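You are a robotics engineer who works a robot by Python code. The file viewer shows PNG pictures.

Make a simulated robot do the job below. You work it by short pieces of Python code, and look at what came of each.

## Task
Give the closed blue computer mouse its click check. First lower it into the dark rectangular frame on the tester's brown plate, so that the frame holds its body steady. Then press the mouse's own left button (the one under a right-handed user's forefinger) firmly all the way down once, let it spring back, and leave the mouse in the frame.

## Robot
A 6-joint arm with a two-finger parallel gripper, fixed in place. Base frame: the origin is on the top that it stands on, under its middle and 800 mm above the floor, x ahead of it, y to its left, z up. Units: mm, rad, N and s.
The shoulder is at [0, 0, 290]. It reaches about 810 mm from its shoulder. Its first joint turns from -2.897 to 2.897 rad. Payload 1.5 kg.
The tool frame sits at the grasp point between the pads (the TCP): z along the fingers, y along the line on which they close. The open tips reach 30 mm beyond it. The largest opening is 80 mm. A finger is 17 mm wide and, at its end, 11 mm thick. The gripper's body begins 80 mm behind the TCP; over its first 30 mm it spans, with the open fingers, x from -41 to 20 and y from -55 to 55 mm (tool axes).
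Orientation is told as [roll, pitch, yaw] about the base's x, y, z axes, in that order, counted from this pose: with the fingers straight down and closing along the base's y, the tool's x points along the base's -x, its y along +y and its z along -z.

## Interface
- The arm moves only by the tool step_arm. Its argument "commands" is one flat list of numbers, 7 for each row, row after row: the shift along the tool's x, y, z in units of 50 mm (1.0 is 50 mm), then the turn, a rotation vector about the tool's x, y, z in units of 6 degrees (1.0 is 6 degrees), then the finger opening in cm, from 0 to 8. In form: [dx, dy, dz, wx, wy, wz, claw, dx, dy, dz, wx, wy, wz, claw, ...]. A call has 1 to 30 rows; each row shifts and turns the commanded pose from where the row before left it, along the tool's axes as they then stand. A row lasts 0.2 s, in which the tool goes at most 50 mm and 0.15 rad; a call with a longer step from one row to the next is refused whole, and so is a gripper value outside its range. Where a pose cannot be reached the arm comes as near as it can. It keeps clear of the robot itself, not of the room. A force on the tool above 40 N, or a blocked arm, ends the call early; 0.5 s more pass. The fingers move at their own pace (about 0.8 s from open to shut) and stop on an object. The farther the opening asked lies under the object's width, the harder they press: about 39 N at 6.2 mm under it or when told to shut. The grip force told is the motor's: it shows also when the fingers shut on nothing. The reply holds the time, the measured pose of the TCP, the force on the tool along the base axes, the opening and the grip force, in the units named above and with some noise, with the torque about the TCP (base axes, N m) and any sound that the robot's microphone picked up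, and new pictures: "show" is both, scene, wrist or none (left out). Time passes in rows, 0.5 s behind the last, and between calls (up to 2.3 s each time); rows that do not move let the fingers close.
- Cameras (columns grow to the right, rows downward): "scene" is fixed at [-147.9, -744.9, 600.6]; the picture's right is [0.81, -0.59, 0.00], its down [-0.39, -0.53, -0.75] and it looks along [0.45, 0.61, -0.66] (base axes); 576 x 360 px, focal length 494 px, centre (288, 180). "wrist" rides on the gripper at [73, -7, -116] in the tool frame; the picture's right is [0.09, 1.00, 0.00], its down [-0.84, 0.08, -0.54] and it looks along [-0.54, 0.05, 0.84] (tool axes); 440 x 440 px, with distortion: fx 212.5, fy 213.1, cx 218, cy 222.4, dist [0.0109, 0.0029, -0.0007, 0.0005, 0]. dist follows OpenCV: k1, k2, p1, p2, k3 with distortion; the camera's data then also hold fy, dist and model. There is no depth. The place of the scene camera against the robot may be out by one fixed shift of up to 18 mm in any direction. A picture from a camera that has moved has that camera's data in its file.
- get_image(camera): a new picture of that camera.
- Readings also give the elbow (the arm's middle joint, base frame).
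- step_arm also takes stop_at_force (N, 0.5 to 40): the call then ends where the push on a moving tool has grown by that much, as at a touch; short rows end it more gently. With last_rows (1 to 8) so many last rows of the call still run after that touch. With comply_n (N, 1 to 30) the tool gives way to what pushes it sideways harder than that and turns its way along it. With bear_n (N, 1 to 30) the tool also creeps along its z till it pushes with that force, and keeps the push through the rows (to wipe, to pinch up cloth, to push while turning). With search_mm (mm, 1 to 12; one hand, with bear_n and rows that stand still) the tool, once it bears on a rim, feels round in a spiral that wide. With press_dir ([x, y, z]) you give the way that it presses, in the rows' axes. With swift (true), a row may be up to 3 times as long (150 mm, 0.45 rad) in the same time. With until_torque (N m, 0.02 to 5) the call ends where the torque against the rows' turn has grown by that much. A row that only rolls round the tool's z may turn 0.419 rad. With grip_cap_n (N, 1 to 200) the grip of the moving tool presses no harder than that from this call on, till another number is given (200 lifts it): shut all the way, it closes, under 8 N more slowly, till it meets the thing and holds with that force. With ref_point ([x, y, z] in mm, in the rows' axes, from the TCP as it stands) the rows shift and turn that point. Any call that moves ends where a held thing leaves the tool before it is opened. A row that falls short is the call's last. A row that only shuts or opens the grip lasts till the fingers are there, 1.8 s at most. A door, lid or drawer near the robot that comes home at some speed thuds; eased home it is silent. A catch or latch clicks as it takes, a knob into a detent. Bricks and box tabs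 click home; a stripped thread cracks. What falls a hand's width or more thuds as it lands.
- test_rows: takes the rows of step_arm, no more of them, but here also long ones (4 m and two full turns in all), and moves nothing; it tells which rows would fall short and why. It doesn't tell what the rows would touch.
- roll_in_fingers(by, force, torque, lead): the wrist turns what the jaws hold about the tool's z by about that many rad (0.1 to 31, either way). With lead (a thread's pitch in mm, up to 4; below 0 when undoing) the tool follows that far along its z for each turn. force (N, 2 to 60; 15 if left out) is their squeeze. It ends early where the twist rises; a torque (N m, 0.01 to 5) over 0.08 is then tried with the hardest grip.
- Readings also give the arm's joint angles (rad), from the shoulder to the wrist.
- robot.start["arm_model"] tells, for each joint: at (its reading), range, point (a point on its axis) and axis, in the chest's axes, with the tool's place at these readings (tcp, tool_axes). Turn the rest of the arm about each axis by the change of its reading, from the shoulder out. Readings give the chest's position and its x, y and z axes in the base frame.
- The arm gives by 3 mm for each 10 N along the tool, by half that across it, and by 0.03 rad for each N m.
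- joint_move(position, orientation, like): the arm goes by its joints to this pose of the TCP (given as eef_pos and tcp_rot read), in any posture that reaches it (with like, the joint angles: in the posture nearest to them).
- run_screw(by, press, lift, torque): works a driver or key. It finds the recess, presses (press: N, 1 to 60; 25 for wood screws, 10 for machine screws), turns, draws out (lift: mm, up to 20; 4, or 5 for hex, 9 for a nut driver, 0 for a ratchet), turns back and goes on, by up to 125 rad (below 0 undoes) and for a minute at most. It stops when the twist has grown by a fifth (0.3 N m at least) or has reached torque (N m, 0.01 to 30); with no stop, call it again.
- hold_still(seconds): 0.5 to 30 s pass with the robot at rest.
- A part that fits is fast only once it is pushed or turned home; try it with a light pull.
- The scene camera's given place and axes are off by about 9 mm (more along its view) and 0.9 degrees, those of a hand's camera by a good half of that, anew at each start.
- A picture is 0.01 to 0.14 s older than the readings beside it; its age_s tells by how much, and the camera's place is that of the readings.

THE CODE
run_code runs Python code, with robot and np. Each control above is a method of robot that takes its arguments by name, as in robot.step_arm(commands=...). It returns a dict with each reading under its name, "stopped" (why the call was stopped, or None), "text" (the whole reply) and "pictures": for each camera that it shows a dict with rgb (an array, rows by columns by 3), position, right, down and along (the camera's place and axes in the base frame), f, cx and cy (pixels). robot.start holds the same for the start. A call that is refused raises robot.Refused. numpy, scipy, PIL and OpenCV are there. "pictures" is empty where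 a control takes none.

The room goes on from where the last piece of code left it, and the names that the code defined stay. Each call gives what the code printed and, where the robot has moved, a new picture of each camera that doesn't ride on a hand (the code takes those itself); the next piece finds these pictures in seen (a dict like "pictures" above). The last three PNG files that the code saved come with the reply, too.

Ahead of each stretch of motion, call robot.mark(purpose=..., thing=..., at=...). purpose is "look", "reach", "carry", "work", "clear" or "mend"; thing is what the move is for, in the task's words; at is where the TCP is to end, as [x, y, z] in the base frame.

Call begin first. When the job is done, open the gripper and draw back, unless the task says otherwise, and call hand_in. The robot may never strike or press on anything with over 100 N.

Request:
begin()

```text
The code runs in /workdir/runs/start0.
t: 0.0
eef_pos: [385.9, -163.8, 244.1]
tcp_rot: [-0.002, -0.003, 0.001]
contact_force: [-0.9, 0.4, -0.2]
moment: [0.03, 0.02, -0.05]
gripper_width: 80.1
gripper_force: 0.0
joint angles: [0.403, 0.421, 0.0, 1.555, -0.391, 1.375, -0.792]
elbow: [139.0, -60.9, 551.2]
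chest position: [0.6, -0.7, 290.9]
chest axes: [[1.0, 0.0004, 0.0], [-0.0004, 1.0, 0.0], [0.0, 0.0, 1.0]]
at 0 s; pictures: scene
```

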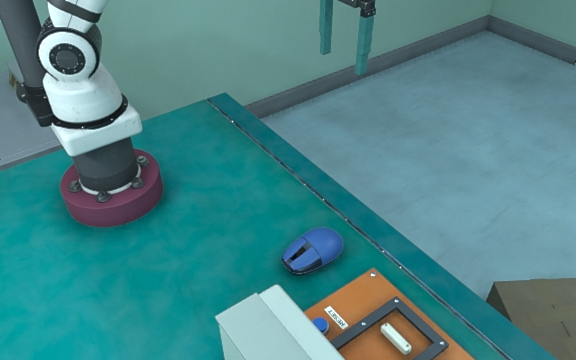

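```python
from PIL import Image
import cv2
print(robot.start.keys())
print(robot.start['arm_model'])
s=robot.get_image(camera='scene'); w=robot.get_image(camera='wrist')
print(type(s), s.keys())
def info(p): return {k:v for k,v in p.items() if k!='rgb'}
try:
    S0=s['pictures']['scene']; W0=w['pictures']['wrist']
except Exception as e:
    print(e); S0=s;W0=w
print(info(S0)); print(info(W0))
Image.fromarray(S0['rgb']).resize((1728,1080),Image.LANCZOS).save('s0.png')
Image.fromarray(W0['rgb']).resize((1100,1100),Image.LANCZOS).save('w0.png')
```

```text
dict_keys(['stopped', 'text', 't', 'eef_pos', 'tcp_rot', 'contact_force', 'moment', 'gripper_width', 'gripper_force', 'joint angles', 'elbow', 'chest position', 'chest axes', 'pictures', 'arm_model'])
{'at': [0.40265, 0.42062, 0.0, 1.55579, -0.39043, 1.37549, -0.79203], 'range': [[-2.86234, 2.86234], [-1.46608, 2.05949], [0.0, 0.0], [0.03491, 2.56563], [-2.86234, 2.86234], [-2.86234, 2.86234], [-3.00197, 3.00197]], 'point': [[0.0, 0.0, -100.0], [0.0, 0.0, 0.0], [33.8, -14.4, 82.2], [137.9, -58.7, 261.6], [224.5, -95.6, 253.9], [385.5, -164.2, 178.8], [385.6, -164.2, 108.8]], 'axis': [[0.0, 0.0, -1.0], [0.3918, 0.92, 0.0], [0.0, 0.0, 0.0], [0.3918, 0.92, 0.0], [0.8455, -0.36, -0.3944], [0.617, 0.6076, -0.5001], [0.0011, -0.001, -1.0]], 'slides': [False, False, False, False, False, False, False], 'tcp': [385.7, -164.4, -46.2], 'tool_axes': [[-1.0, 0.0003, -0.0011], [0.0003, 1.0, -0.001], [0.0011, -0.001, -1.0]]}
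<class 'dict'> dict_keys(['stopped', 'text', 'taken', 'pictures'])
{'position': array([-147.9, -744.9,  600.6]), 'right': array([ 0.8066, -0.5911,  0.    ]), 'down': array([-0.3881, -0.5296, -0.7542]), 'along': array([ 0.4458,  0.6083, -0.6566]), 'f': 494.5, 'cx': 288.0, 'cy': 180.0, 'age_s': 0.112}
{'position': array([ 312.7, -172. ,  359.6]), 'right': array([-0.0927,  0.9957, -0.0014]), 'down': array([0.8364, 0.0786, 0.5425]), 'along': array([ 0.5403,  0.0492, -0.84  ]), 'f': 212.5, 'cx': 218.0, 'cy': 222.4, 'fy': 213.1, 'dist': array([ 0.0109,  0.0029, -0.0007,  0.0005,  0.    ]), 'model': 'radial', 'age_s': 0.052}
at 0 s; pictures: s0.png, w0.png
```

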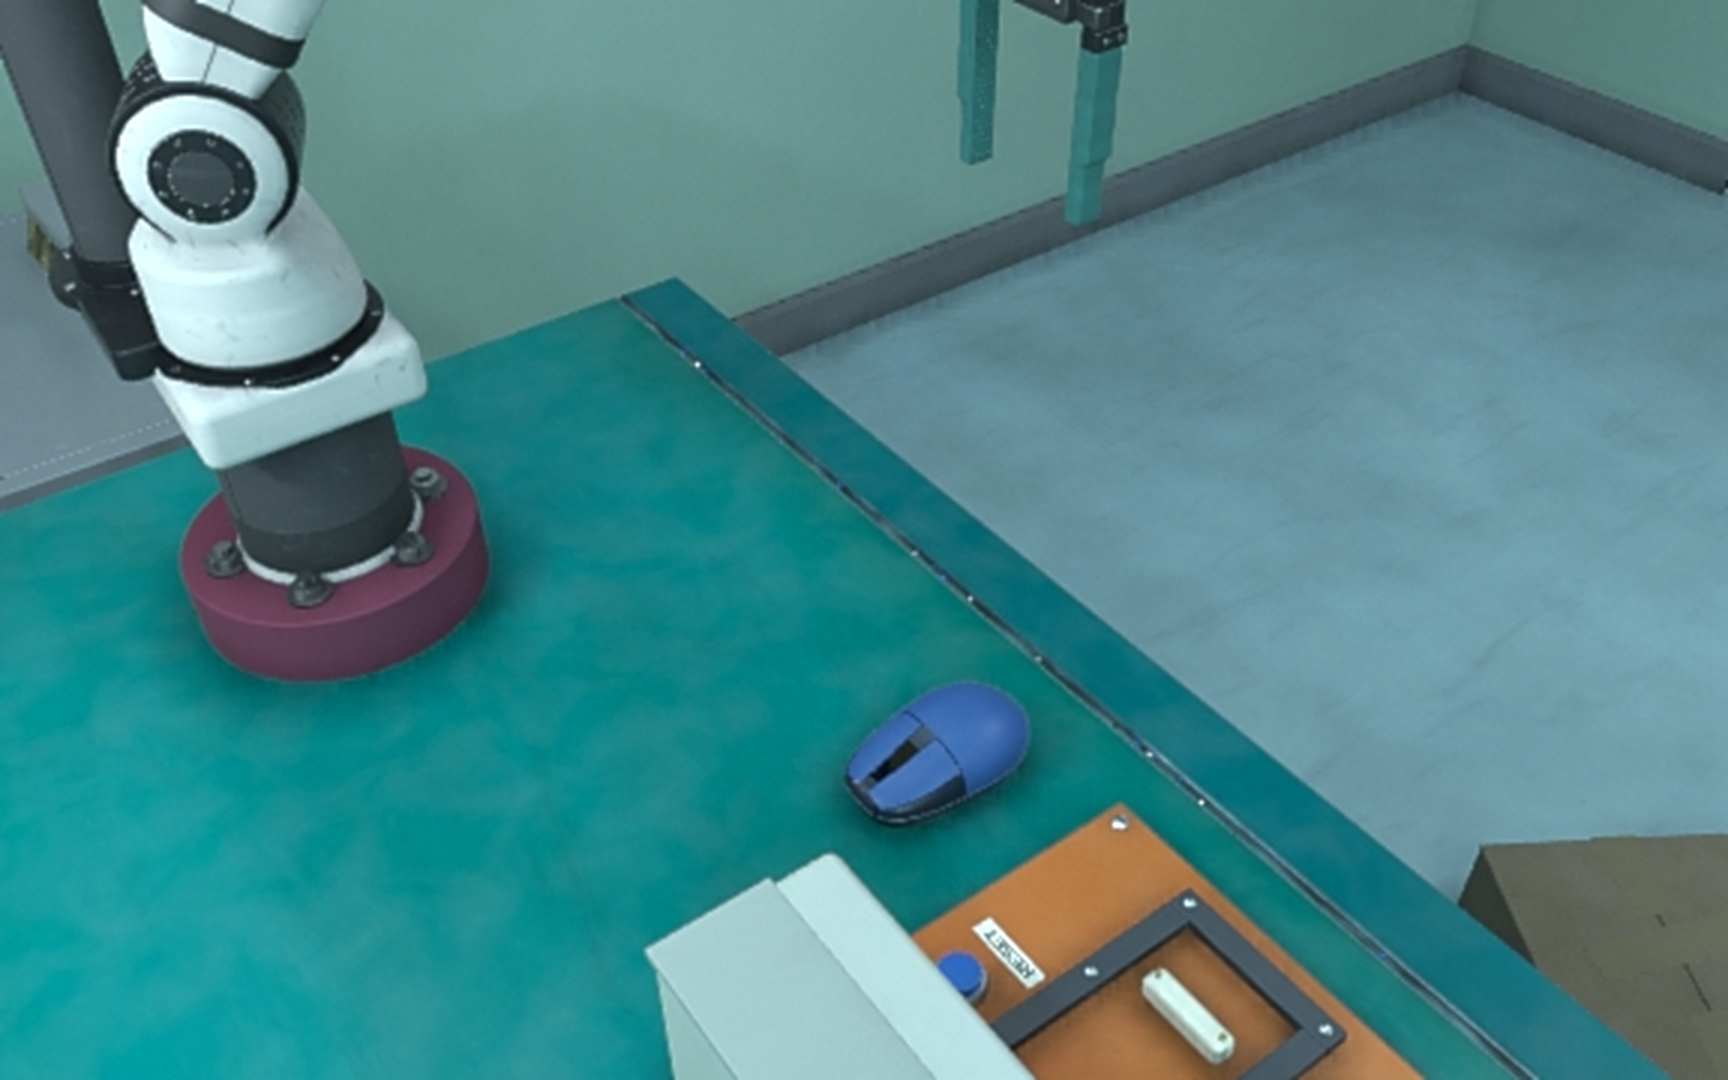

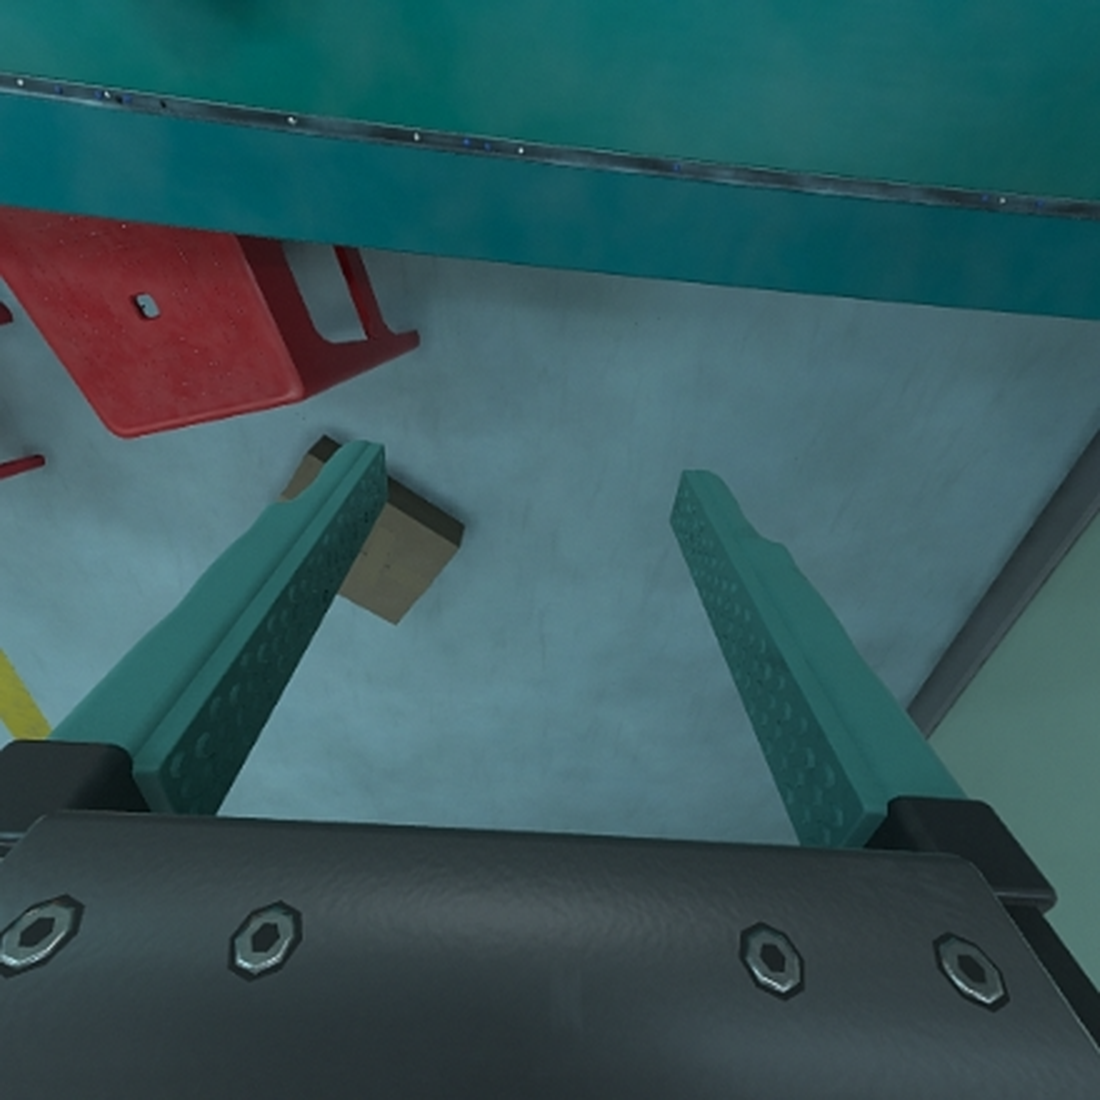

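```python
def ray(P,u,v):
    if 'dist' in P:
        K=np.array([[P['f'],0,P['cx']],[0,P['fy'],P['cy']],[0,0,1]])
        x,y=cv2.undistortPoints(np.array([[[u,v]]],float),K,np.array(P['dist']))[0,0]
    else:
        x,y=(u-P['cx'])/P['f'],(v-P['cy'])/P['f']
    d=P['along']+x*P['right']+y*P['down']; return d/np.linalg.norm(d)
def hit(P,u,v,z=0):
    d=ray(P,u,v); return P['position']+d*(z-P['position'][2])/d[2]
def proj(P,X):
    X=np.atleast_2d(X)-P['position']
    x=X@P['right']/(X@P['along']); y=X@P['down']/(X@P['along'])
    if 'dist' in P:
        k1,k2,p1,p2,k3=P['dist']; r=x*x+y*y; f=1+k1*r+k2*r*r+k3*r**3
        x,y=x*f+2*p1*x*y+p2*(r+2*x*x), y*f+p1*(r+2*y*y)+2*p2*x*y
    return np.stack([x*P['f']+P['cx'],y*P.get('fy',P['f'])+P['cy']],1)
def avg(cam,n=8):
    L=[robot.get_image(camera=cam)['pictures'][cam] for i in range(n)]
    P=dict(L[-1]); P['rgb']=np.mean([l['rgb'].astype(float) for l in L],0).round().astype(np.uint8)
    for k in ['position','right','down','along']: P[k]=np.mean([l[k] for l in L],0)
    return P
def crop(P,box,sc,name,gamma=1):
    im=P['rgb'] if isinstance(P,dict) else P
    im=(255*(im/255.)**gamma).astype(np.uint8)
    Image.fromarray(im).crop(box).resize((int((box[2]-box[0])*sc),int((box[3]-box[1])*sc)),Image.BICUBIC).save(name)
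S0=avg('scene',10)
crop(S0,(260,210,360,290),12,'a.png')
crop(S0,(290,255,490,360),8,'b.png')
for n,(u,v,z) in dict(mfront=(865,805,10),mback=(1010,700,15),mmid=(940,750,25),pl=(1121,803,10),f1=(1190,888,20),f2=(1347,1035,20),f3=(990,1025,20),w1=(1158,975,20),w2=(1222,1040,20),btn=(960,970,25),box=(832,853,100),box2=(645,950,100)).items():
    print(n,hit(S0,u/3,v/3,z).round(1))
```

```text
mfront [ 133.5 -361.8   10. ]
mback [ 235.6 -353.7   15. ]
mmid [ 178.  -365.6   25. ]
pl [ 238.3 -437.    10. ]
f1 [ 222.7 -498.2   20. ]
f2 [ 222.2 -592.    20. ]
f3 [ 101.2 -497.4   20. ]
w1 [ 177.4 -522.7   20. ]
w2 [ 177.  -561.8   20. ]
btn [ 105.6 -471.    25. ]
box [  64.8 -432.3  100. ]
box2 [ -20.9 -427.1  100. ]
at 0 s; pictures: a.png, b.png
```

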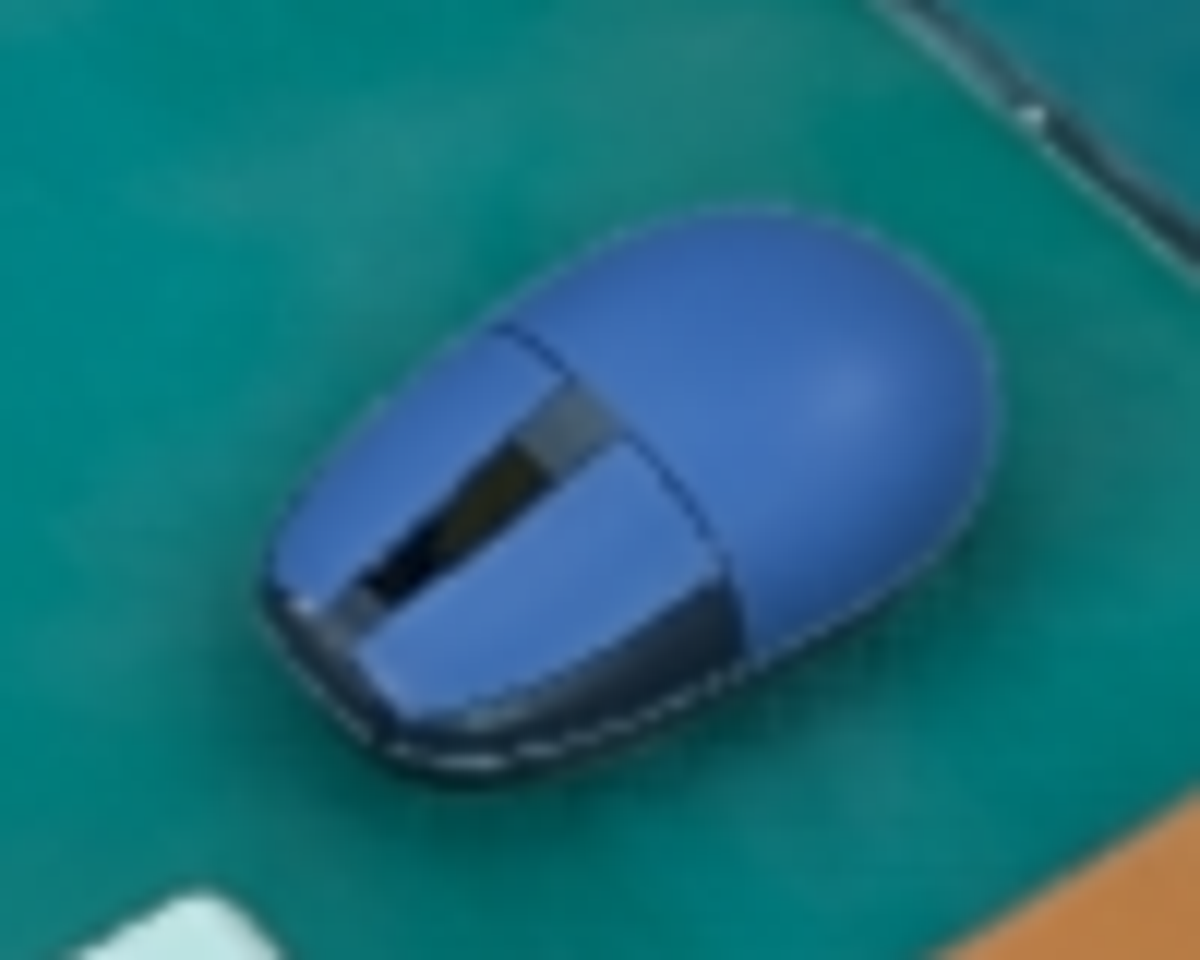

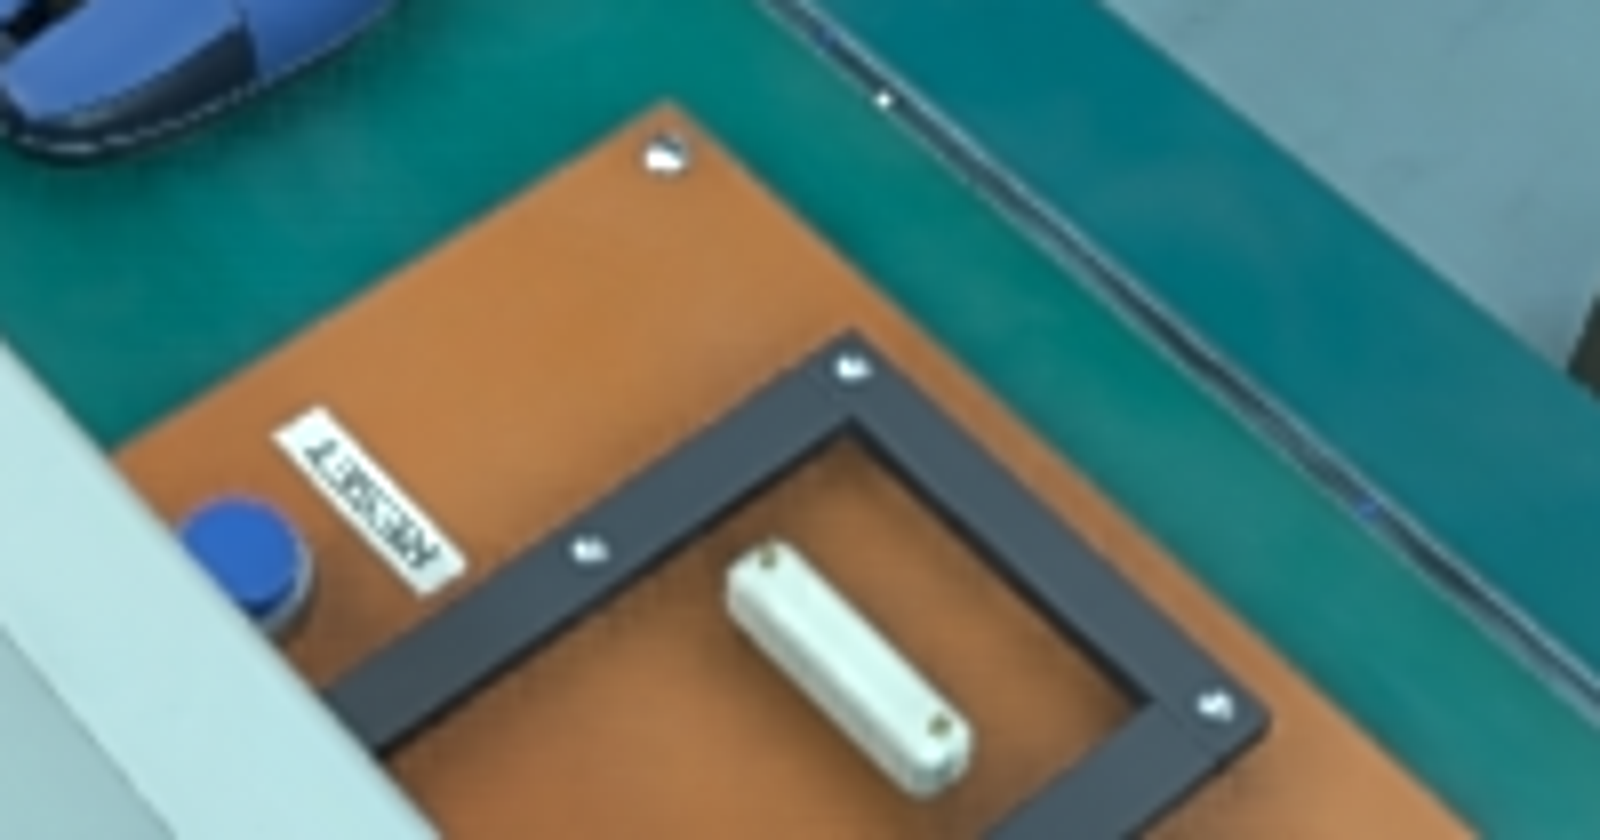

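```python
from scipy.spatial.transform import Rotation as Rot
R0=np.diag([-1.,1,-1])
def Rof(rpy): return Rot.from_euler('xyz',rpy).as_matrix()@R0
def Ryaw(y): return Rof([0,0,y])
def rows_from(poses,p,R):
    out=[]
    for (q,Q,g) in poses:
        d=R.T@(np.array(q)-p)/50; w=Rot.from_matrix(R.T@Q).as_rotvec()/np.radians(6)
        out+= list(d)+list(w)+[g]; p=np.array(q,float);R=Q
    return [float(x) for x in out]
def ease(n,a=0.25):
    t=(np.arange(n)+.5)/n; v=np.minimum(1,np.minimum(t,1-t)/a); s=np.cumsum(v); return s/s[-1]
def show(r): print(r['text'])
cp=np.array(robot.start['eef_pos'],float); cR=Rof([0,0,0])
yaw1=-np.pi+0.08
tgt=np.array([192,-360,165.])
poses=[(cp+(tgt-cp)*s,Ryaw(yaw1*s),8) for s in ease(25,0.15)]
rows=rows_from(poses,cp,cR)
print(np.abs(np.array(rows).reshape(-1,7)).max(0))
print(robot.test_rows(commands=rows)['text'])
for z in (10,20,30):
  print(z,[hit(S0,290+u/8,255+v/8,z).round(1) for u,v in [(590,549),(852,367),(1215,705),(664,155)]])
print(hit(S0,260+335/12,210+635/12,20),hit(S0,260+600/12,210+405/12,36))
```

```text
[0.25931778 0.25920469 0.07438871 0.         0.         1.37473619
 8.        ]
every row is in reach
10 [array([ 160.1, -499.4,   10. ]), array([ 222.9, -499.7,   10. ]), array([ 223.1, -582. ,   10. ]), array([ 228.6, -445.7,   10. ])]
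20 [array([ 154.9, -503.6,   20. ]), array([ 216.6, -503.8,   20. ]), array([ 216.8, -584.8,   20. ]), array([ 222.3, -450.7,   20. ])]
30 [array([ 149.7, -507.8,   30. ]), array([ 210.3, -508. ,   30. ]), array([ 210.5, -587.6,   30. ]), array([ 215.9, -455.8,   30. ])]
[ 134.28635743 -359.64563207   20.        ] [ 175.39666099 -360.13099097   36.        ]
at 0 s; pictures: scene
```

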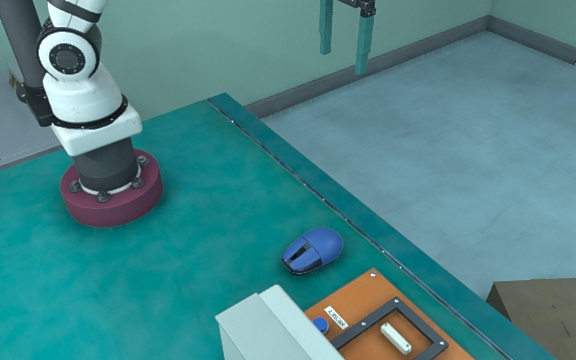

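```python
yaw1=-np.pi+0.04
tgt=np.array([190,-360,150.])
poses=[(cp+(tgt-cp)*s,Ryaw(yaw1*s),8) for s in ease(25,0.15)]
rows=rows_from(poses,cp,cR)
robot.mark(purpose='reach',thing='blue computer mouse',at=[188,-360,45])
r=robot.step_arm(commands=rows); show(r)
cp,cR=tgt,Ryaw(yaw1)
W1=avg('wrist',10); S1=avg('scene',6); print(info(W1))
crop(W1,(0,0,440,440),3,'w1.png',0.8)
```

```text
t: 5.3
eef_pos: [190.6, -360.8, 149.6]
tcp_rot: [0.002, 0.007, -3.099]
contact_force: [-0.7, -0.5, 0.2]
moment: [-0.01, 0.02, 0.01]
gripper_width: 80.1
gripper_force: 0.1
joint angles: [1.087, 0.522, 0.0, 1.761, -0.262, 1.0, 1.744]
elbow: [82.7, -158.4, 534.9]
joints allow a turn about the tool's z of: [1.222, -4.712]
chest position: [0.6, -0.7, 290.9]
chest axes: [[1.0, 0.0, 0.0], [0.0, 1.0, 0.0], [0.0, 0.0, 1.0]]
{'position': array([ 262.6, -352. ,  266.7]), 'right': array([ 0.1331, -0.9911,  0.002 ]), 'down': array([-0.8354, -0.1111,  0.5384]), 'along': array([-0.5333, -0.0733, -0.8428]), 'f': 212.5, 'cx': 218.0, 'cy': 222.4, 'fy': 213.1, 'dist': array([ 0.0109,  0.0029, -0.0007,  0.0005,  0.    ]), 'model': 'radial', 'age_s': 0.052}
at 5 s; pictures: scene, w1.png
```

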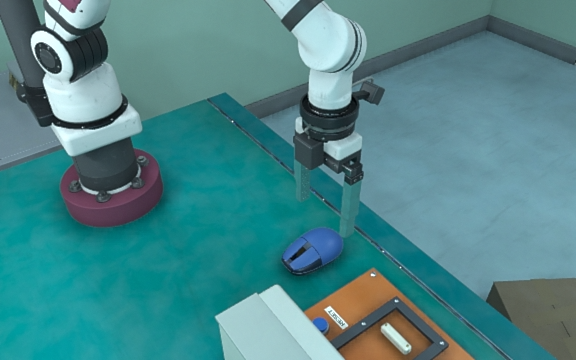

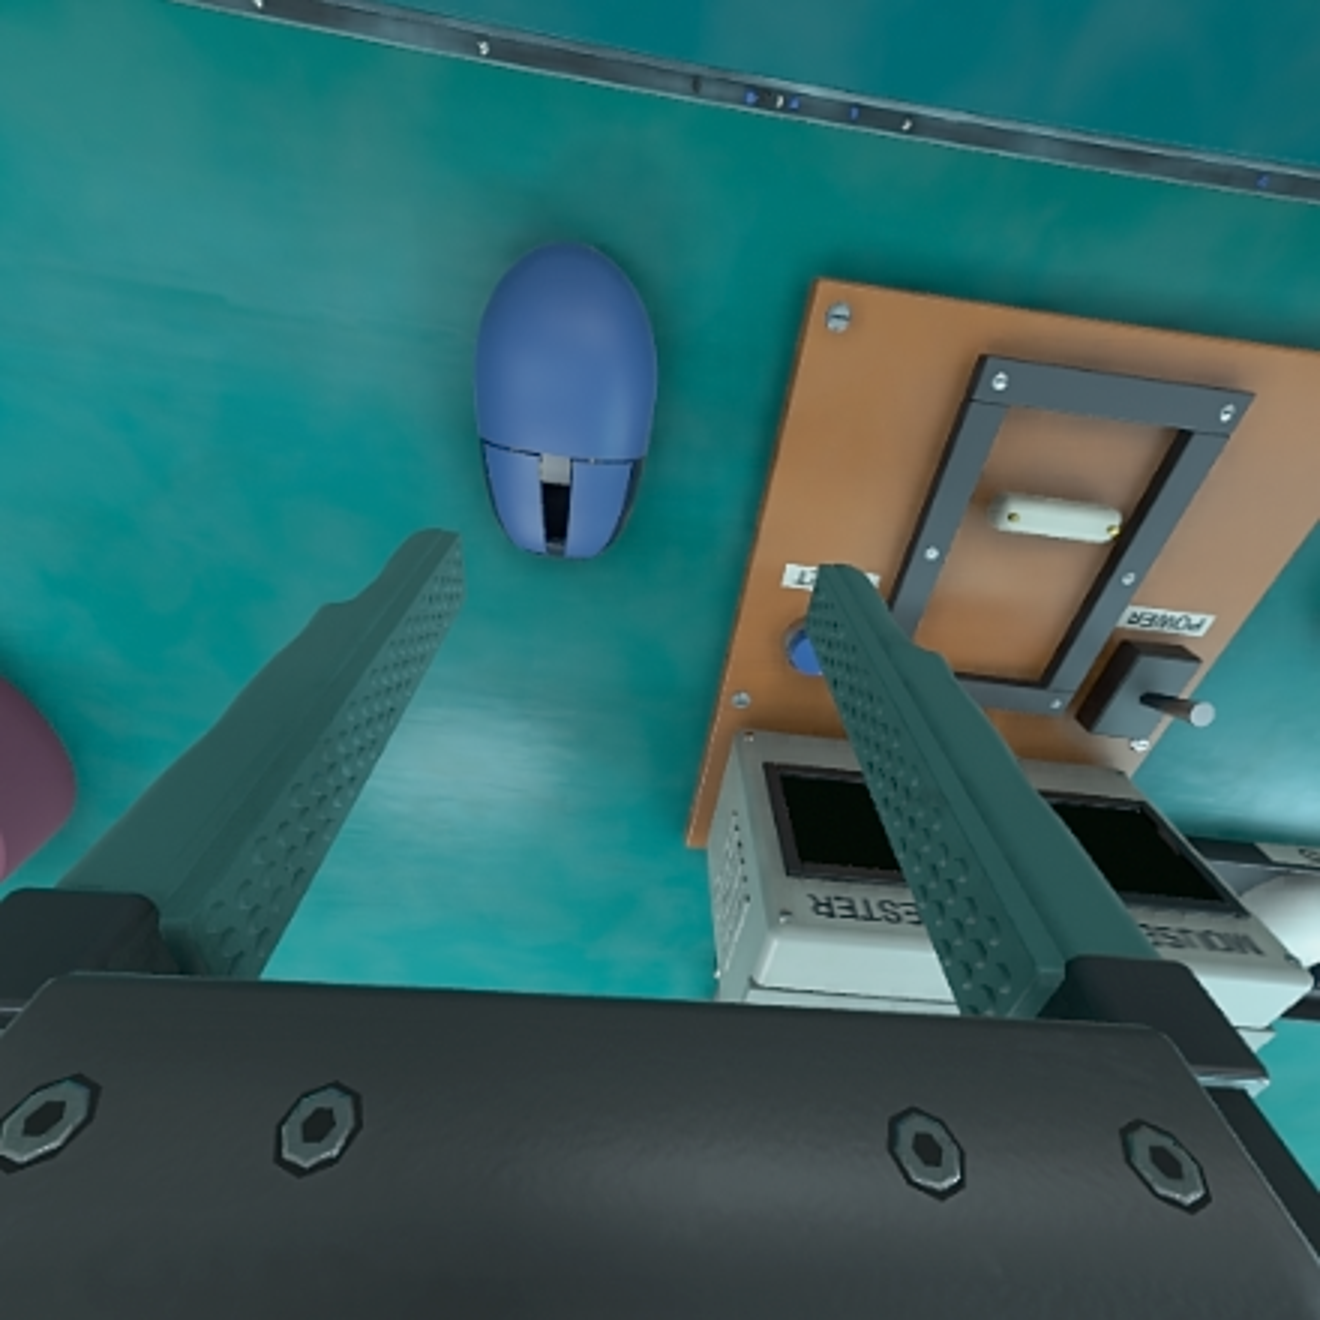

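```python
crop(W1,(140,70,240,200),10,'a.png',0.8)
crop(W1,(230,80,440,270),7,'b.png',0.8)
crop(S1,(270,70,400,290),6,'c.png',0.8)
```

```text
at 5 s; pictures: a.png, b.png, c.png
```

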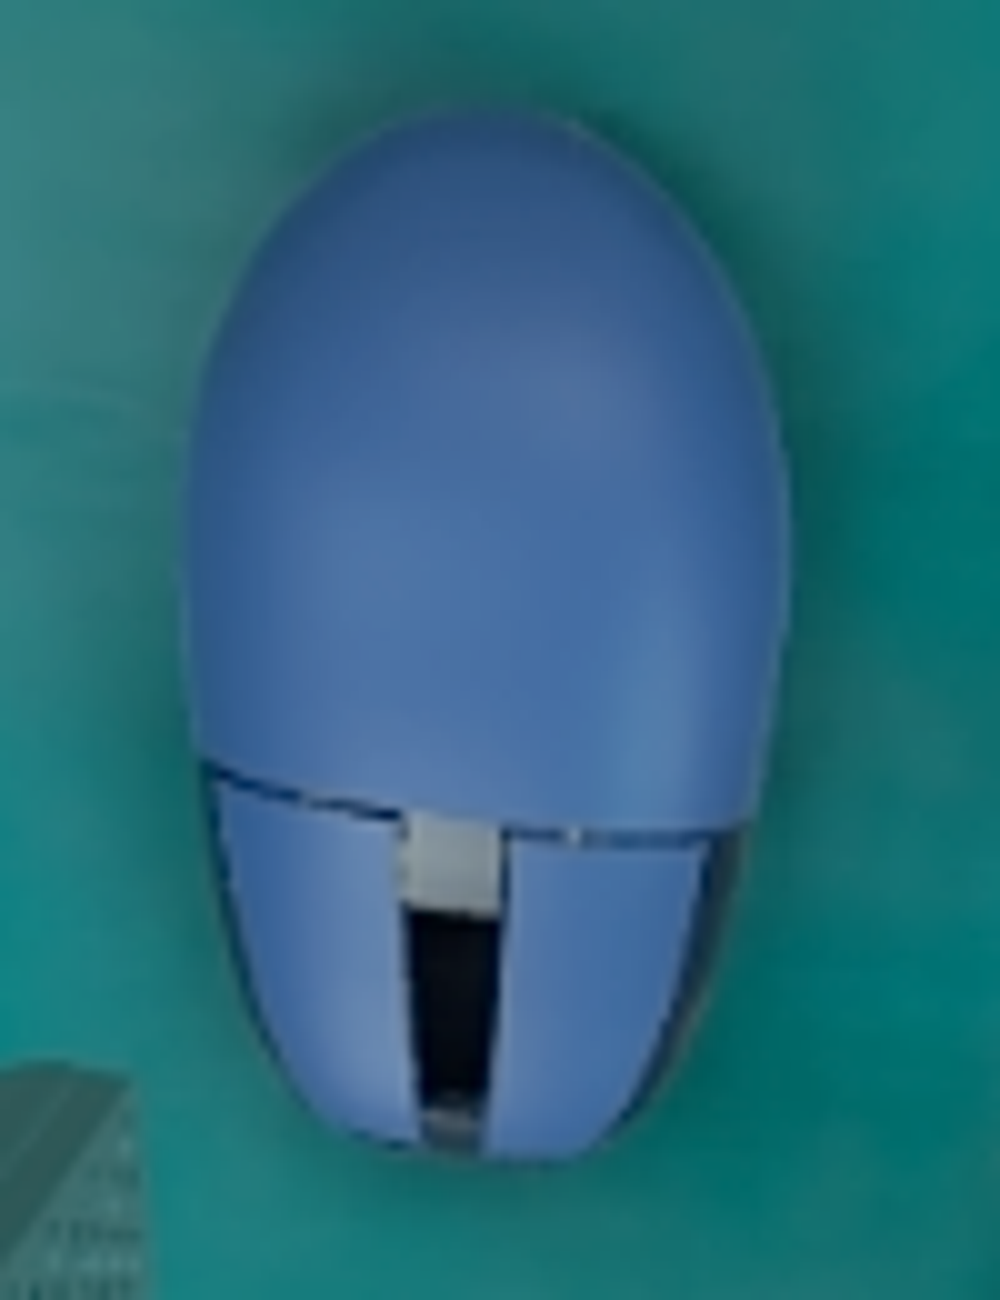

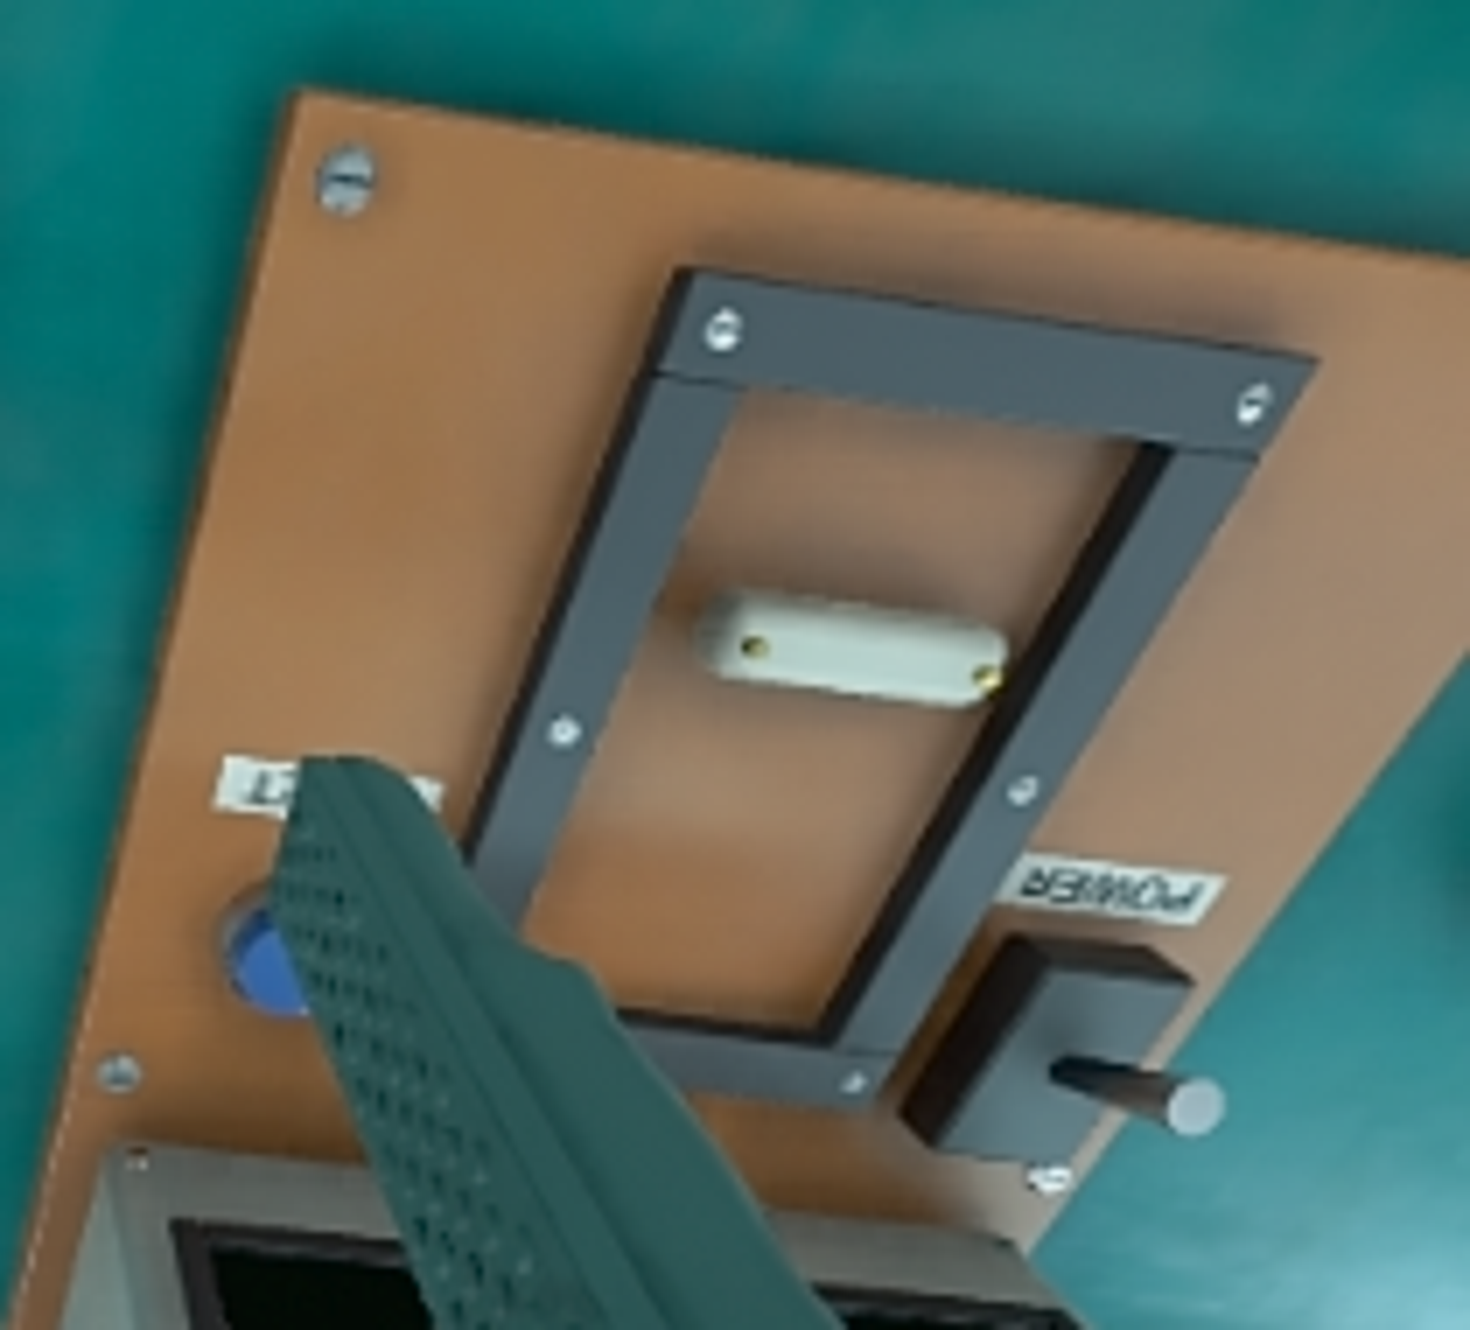

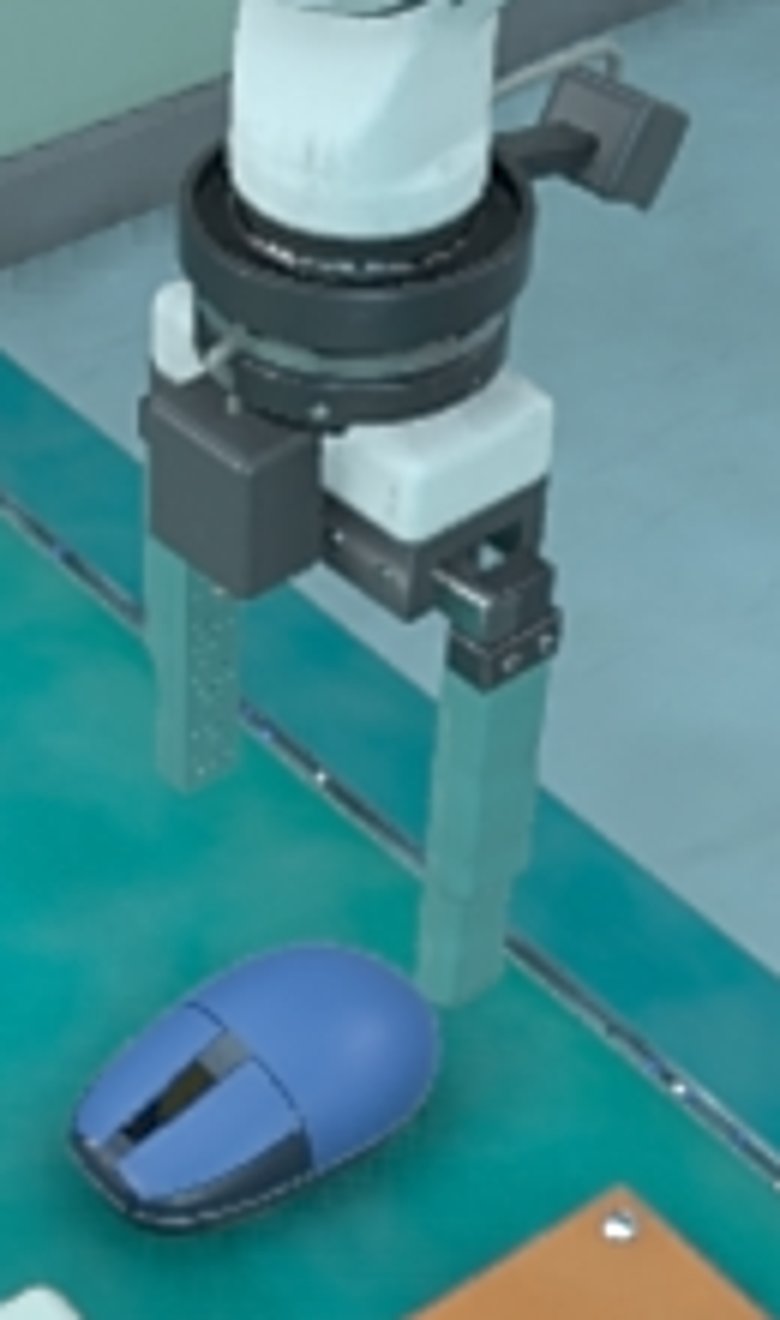

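```python
def mark(P,box,sc,name,pts,gamma=.8,lines=None):
    im=(255*(P['rgb']/255.)**gamma).astype(np.uint8)
    im=np.array(Image.fromarray(im).crop(box).resize((int((box[2]-box[0])*sc),int((box[3]-box[1])*sc)),Image.BICUBIC))
    for u,v in pts: cv2.circle(im,(int((u-box[0])*sc),int((v-box[1])*sc)),3,(255,0,0),-1)
    for L in (lines or []): cv2.polylines(im,[((np.array(L)-box[:2])*sc).astype(np.int32)],False,(255,255,0),1)
    Image.fromarray(im).save(name)
tips=np.array([[x,y,30] for x in(-8.5,8.5) for y in (-51,-40,40,51)])
p1=np.array([190.3,-360.4,149.8]);R1=Rof([0.002,0.007,-3.099])
print(R1.T@(W1['position']-p1),R1.T@W1['right'],R1.T@W1['down'],R1.T@W1['along'])
p0=np.array(robot.start['eef_pos']);Rs=Rof(robot.start['tcp_rot'])
print(Rs.T@(W0['position']-p0),Rs.T@W0['right'],Rs.T@W0['down'],Rs.T@W0['along'])
mark(W0,(100,160,330,260),7,'a.png',proj(W0,p0+tips@Rs.T))
mark(W1,(100,160,330,260),7,'b.png',proj(W1,p1+tips@R1.T))
mark(S1,(285,160,375,250),12,'c.png',proj(S1,p1+tips@R1.T))
print([robot.get_image(camera='wrist')['pictures']['wrist']['position'] for i in range(3)])
```

```text
[  73.40861391   -5.08107547 -116.39939036] [9.07902468e-02 9.95869247e-01 6.27231529e-04] [-0.83558363  0.07651647 -0.54411043] [-0.54182385  0.04884757  0.83912719]
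[  72.86133448   -8.35821771 -115.70261939] [ 9.17080411e-02  9.95792460e-01 -8.66703975e-04] [-0.83810192  0.07668343 -0.54014258] [-0.5378265   0.05034281  0.84151826]
[array([ 262.6, -352. ,  266.7]), array([ 262.6, -352. ,  266.7]), array([ 262.6, -352. ,  266.7])]
at 5 s; pictures: a.png, b.png, c.png
```

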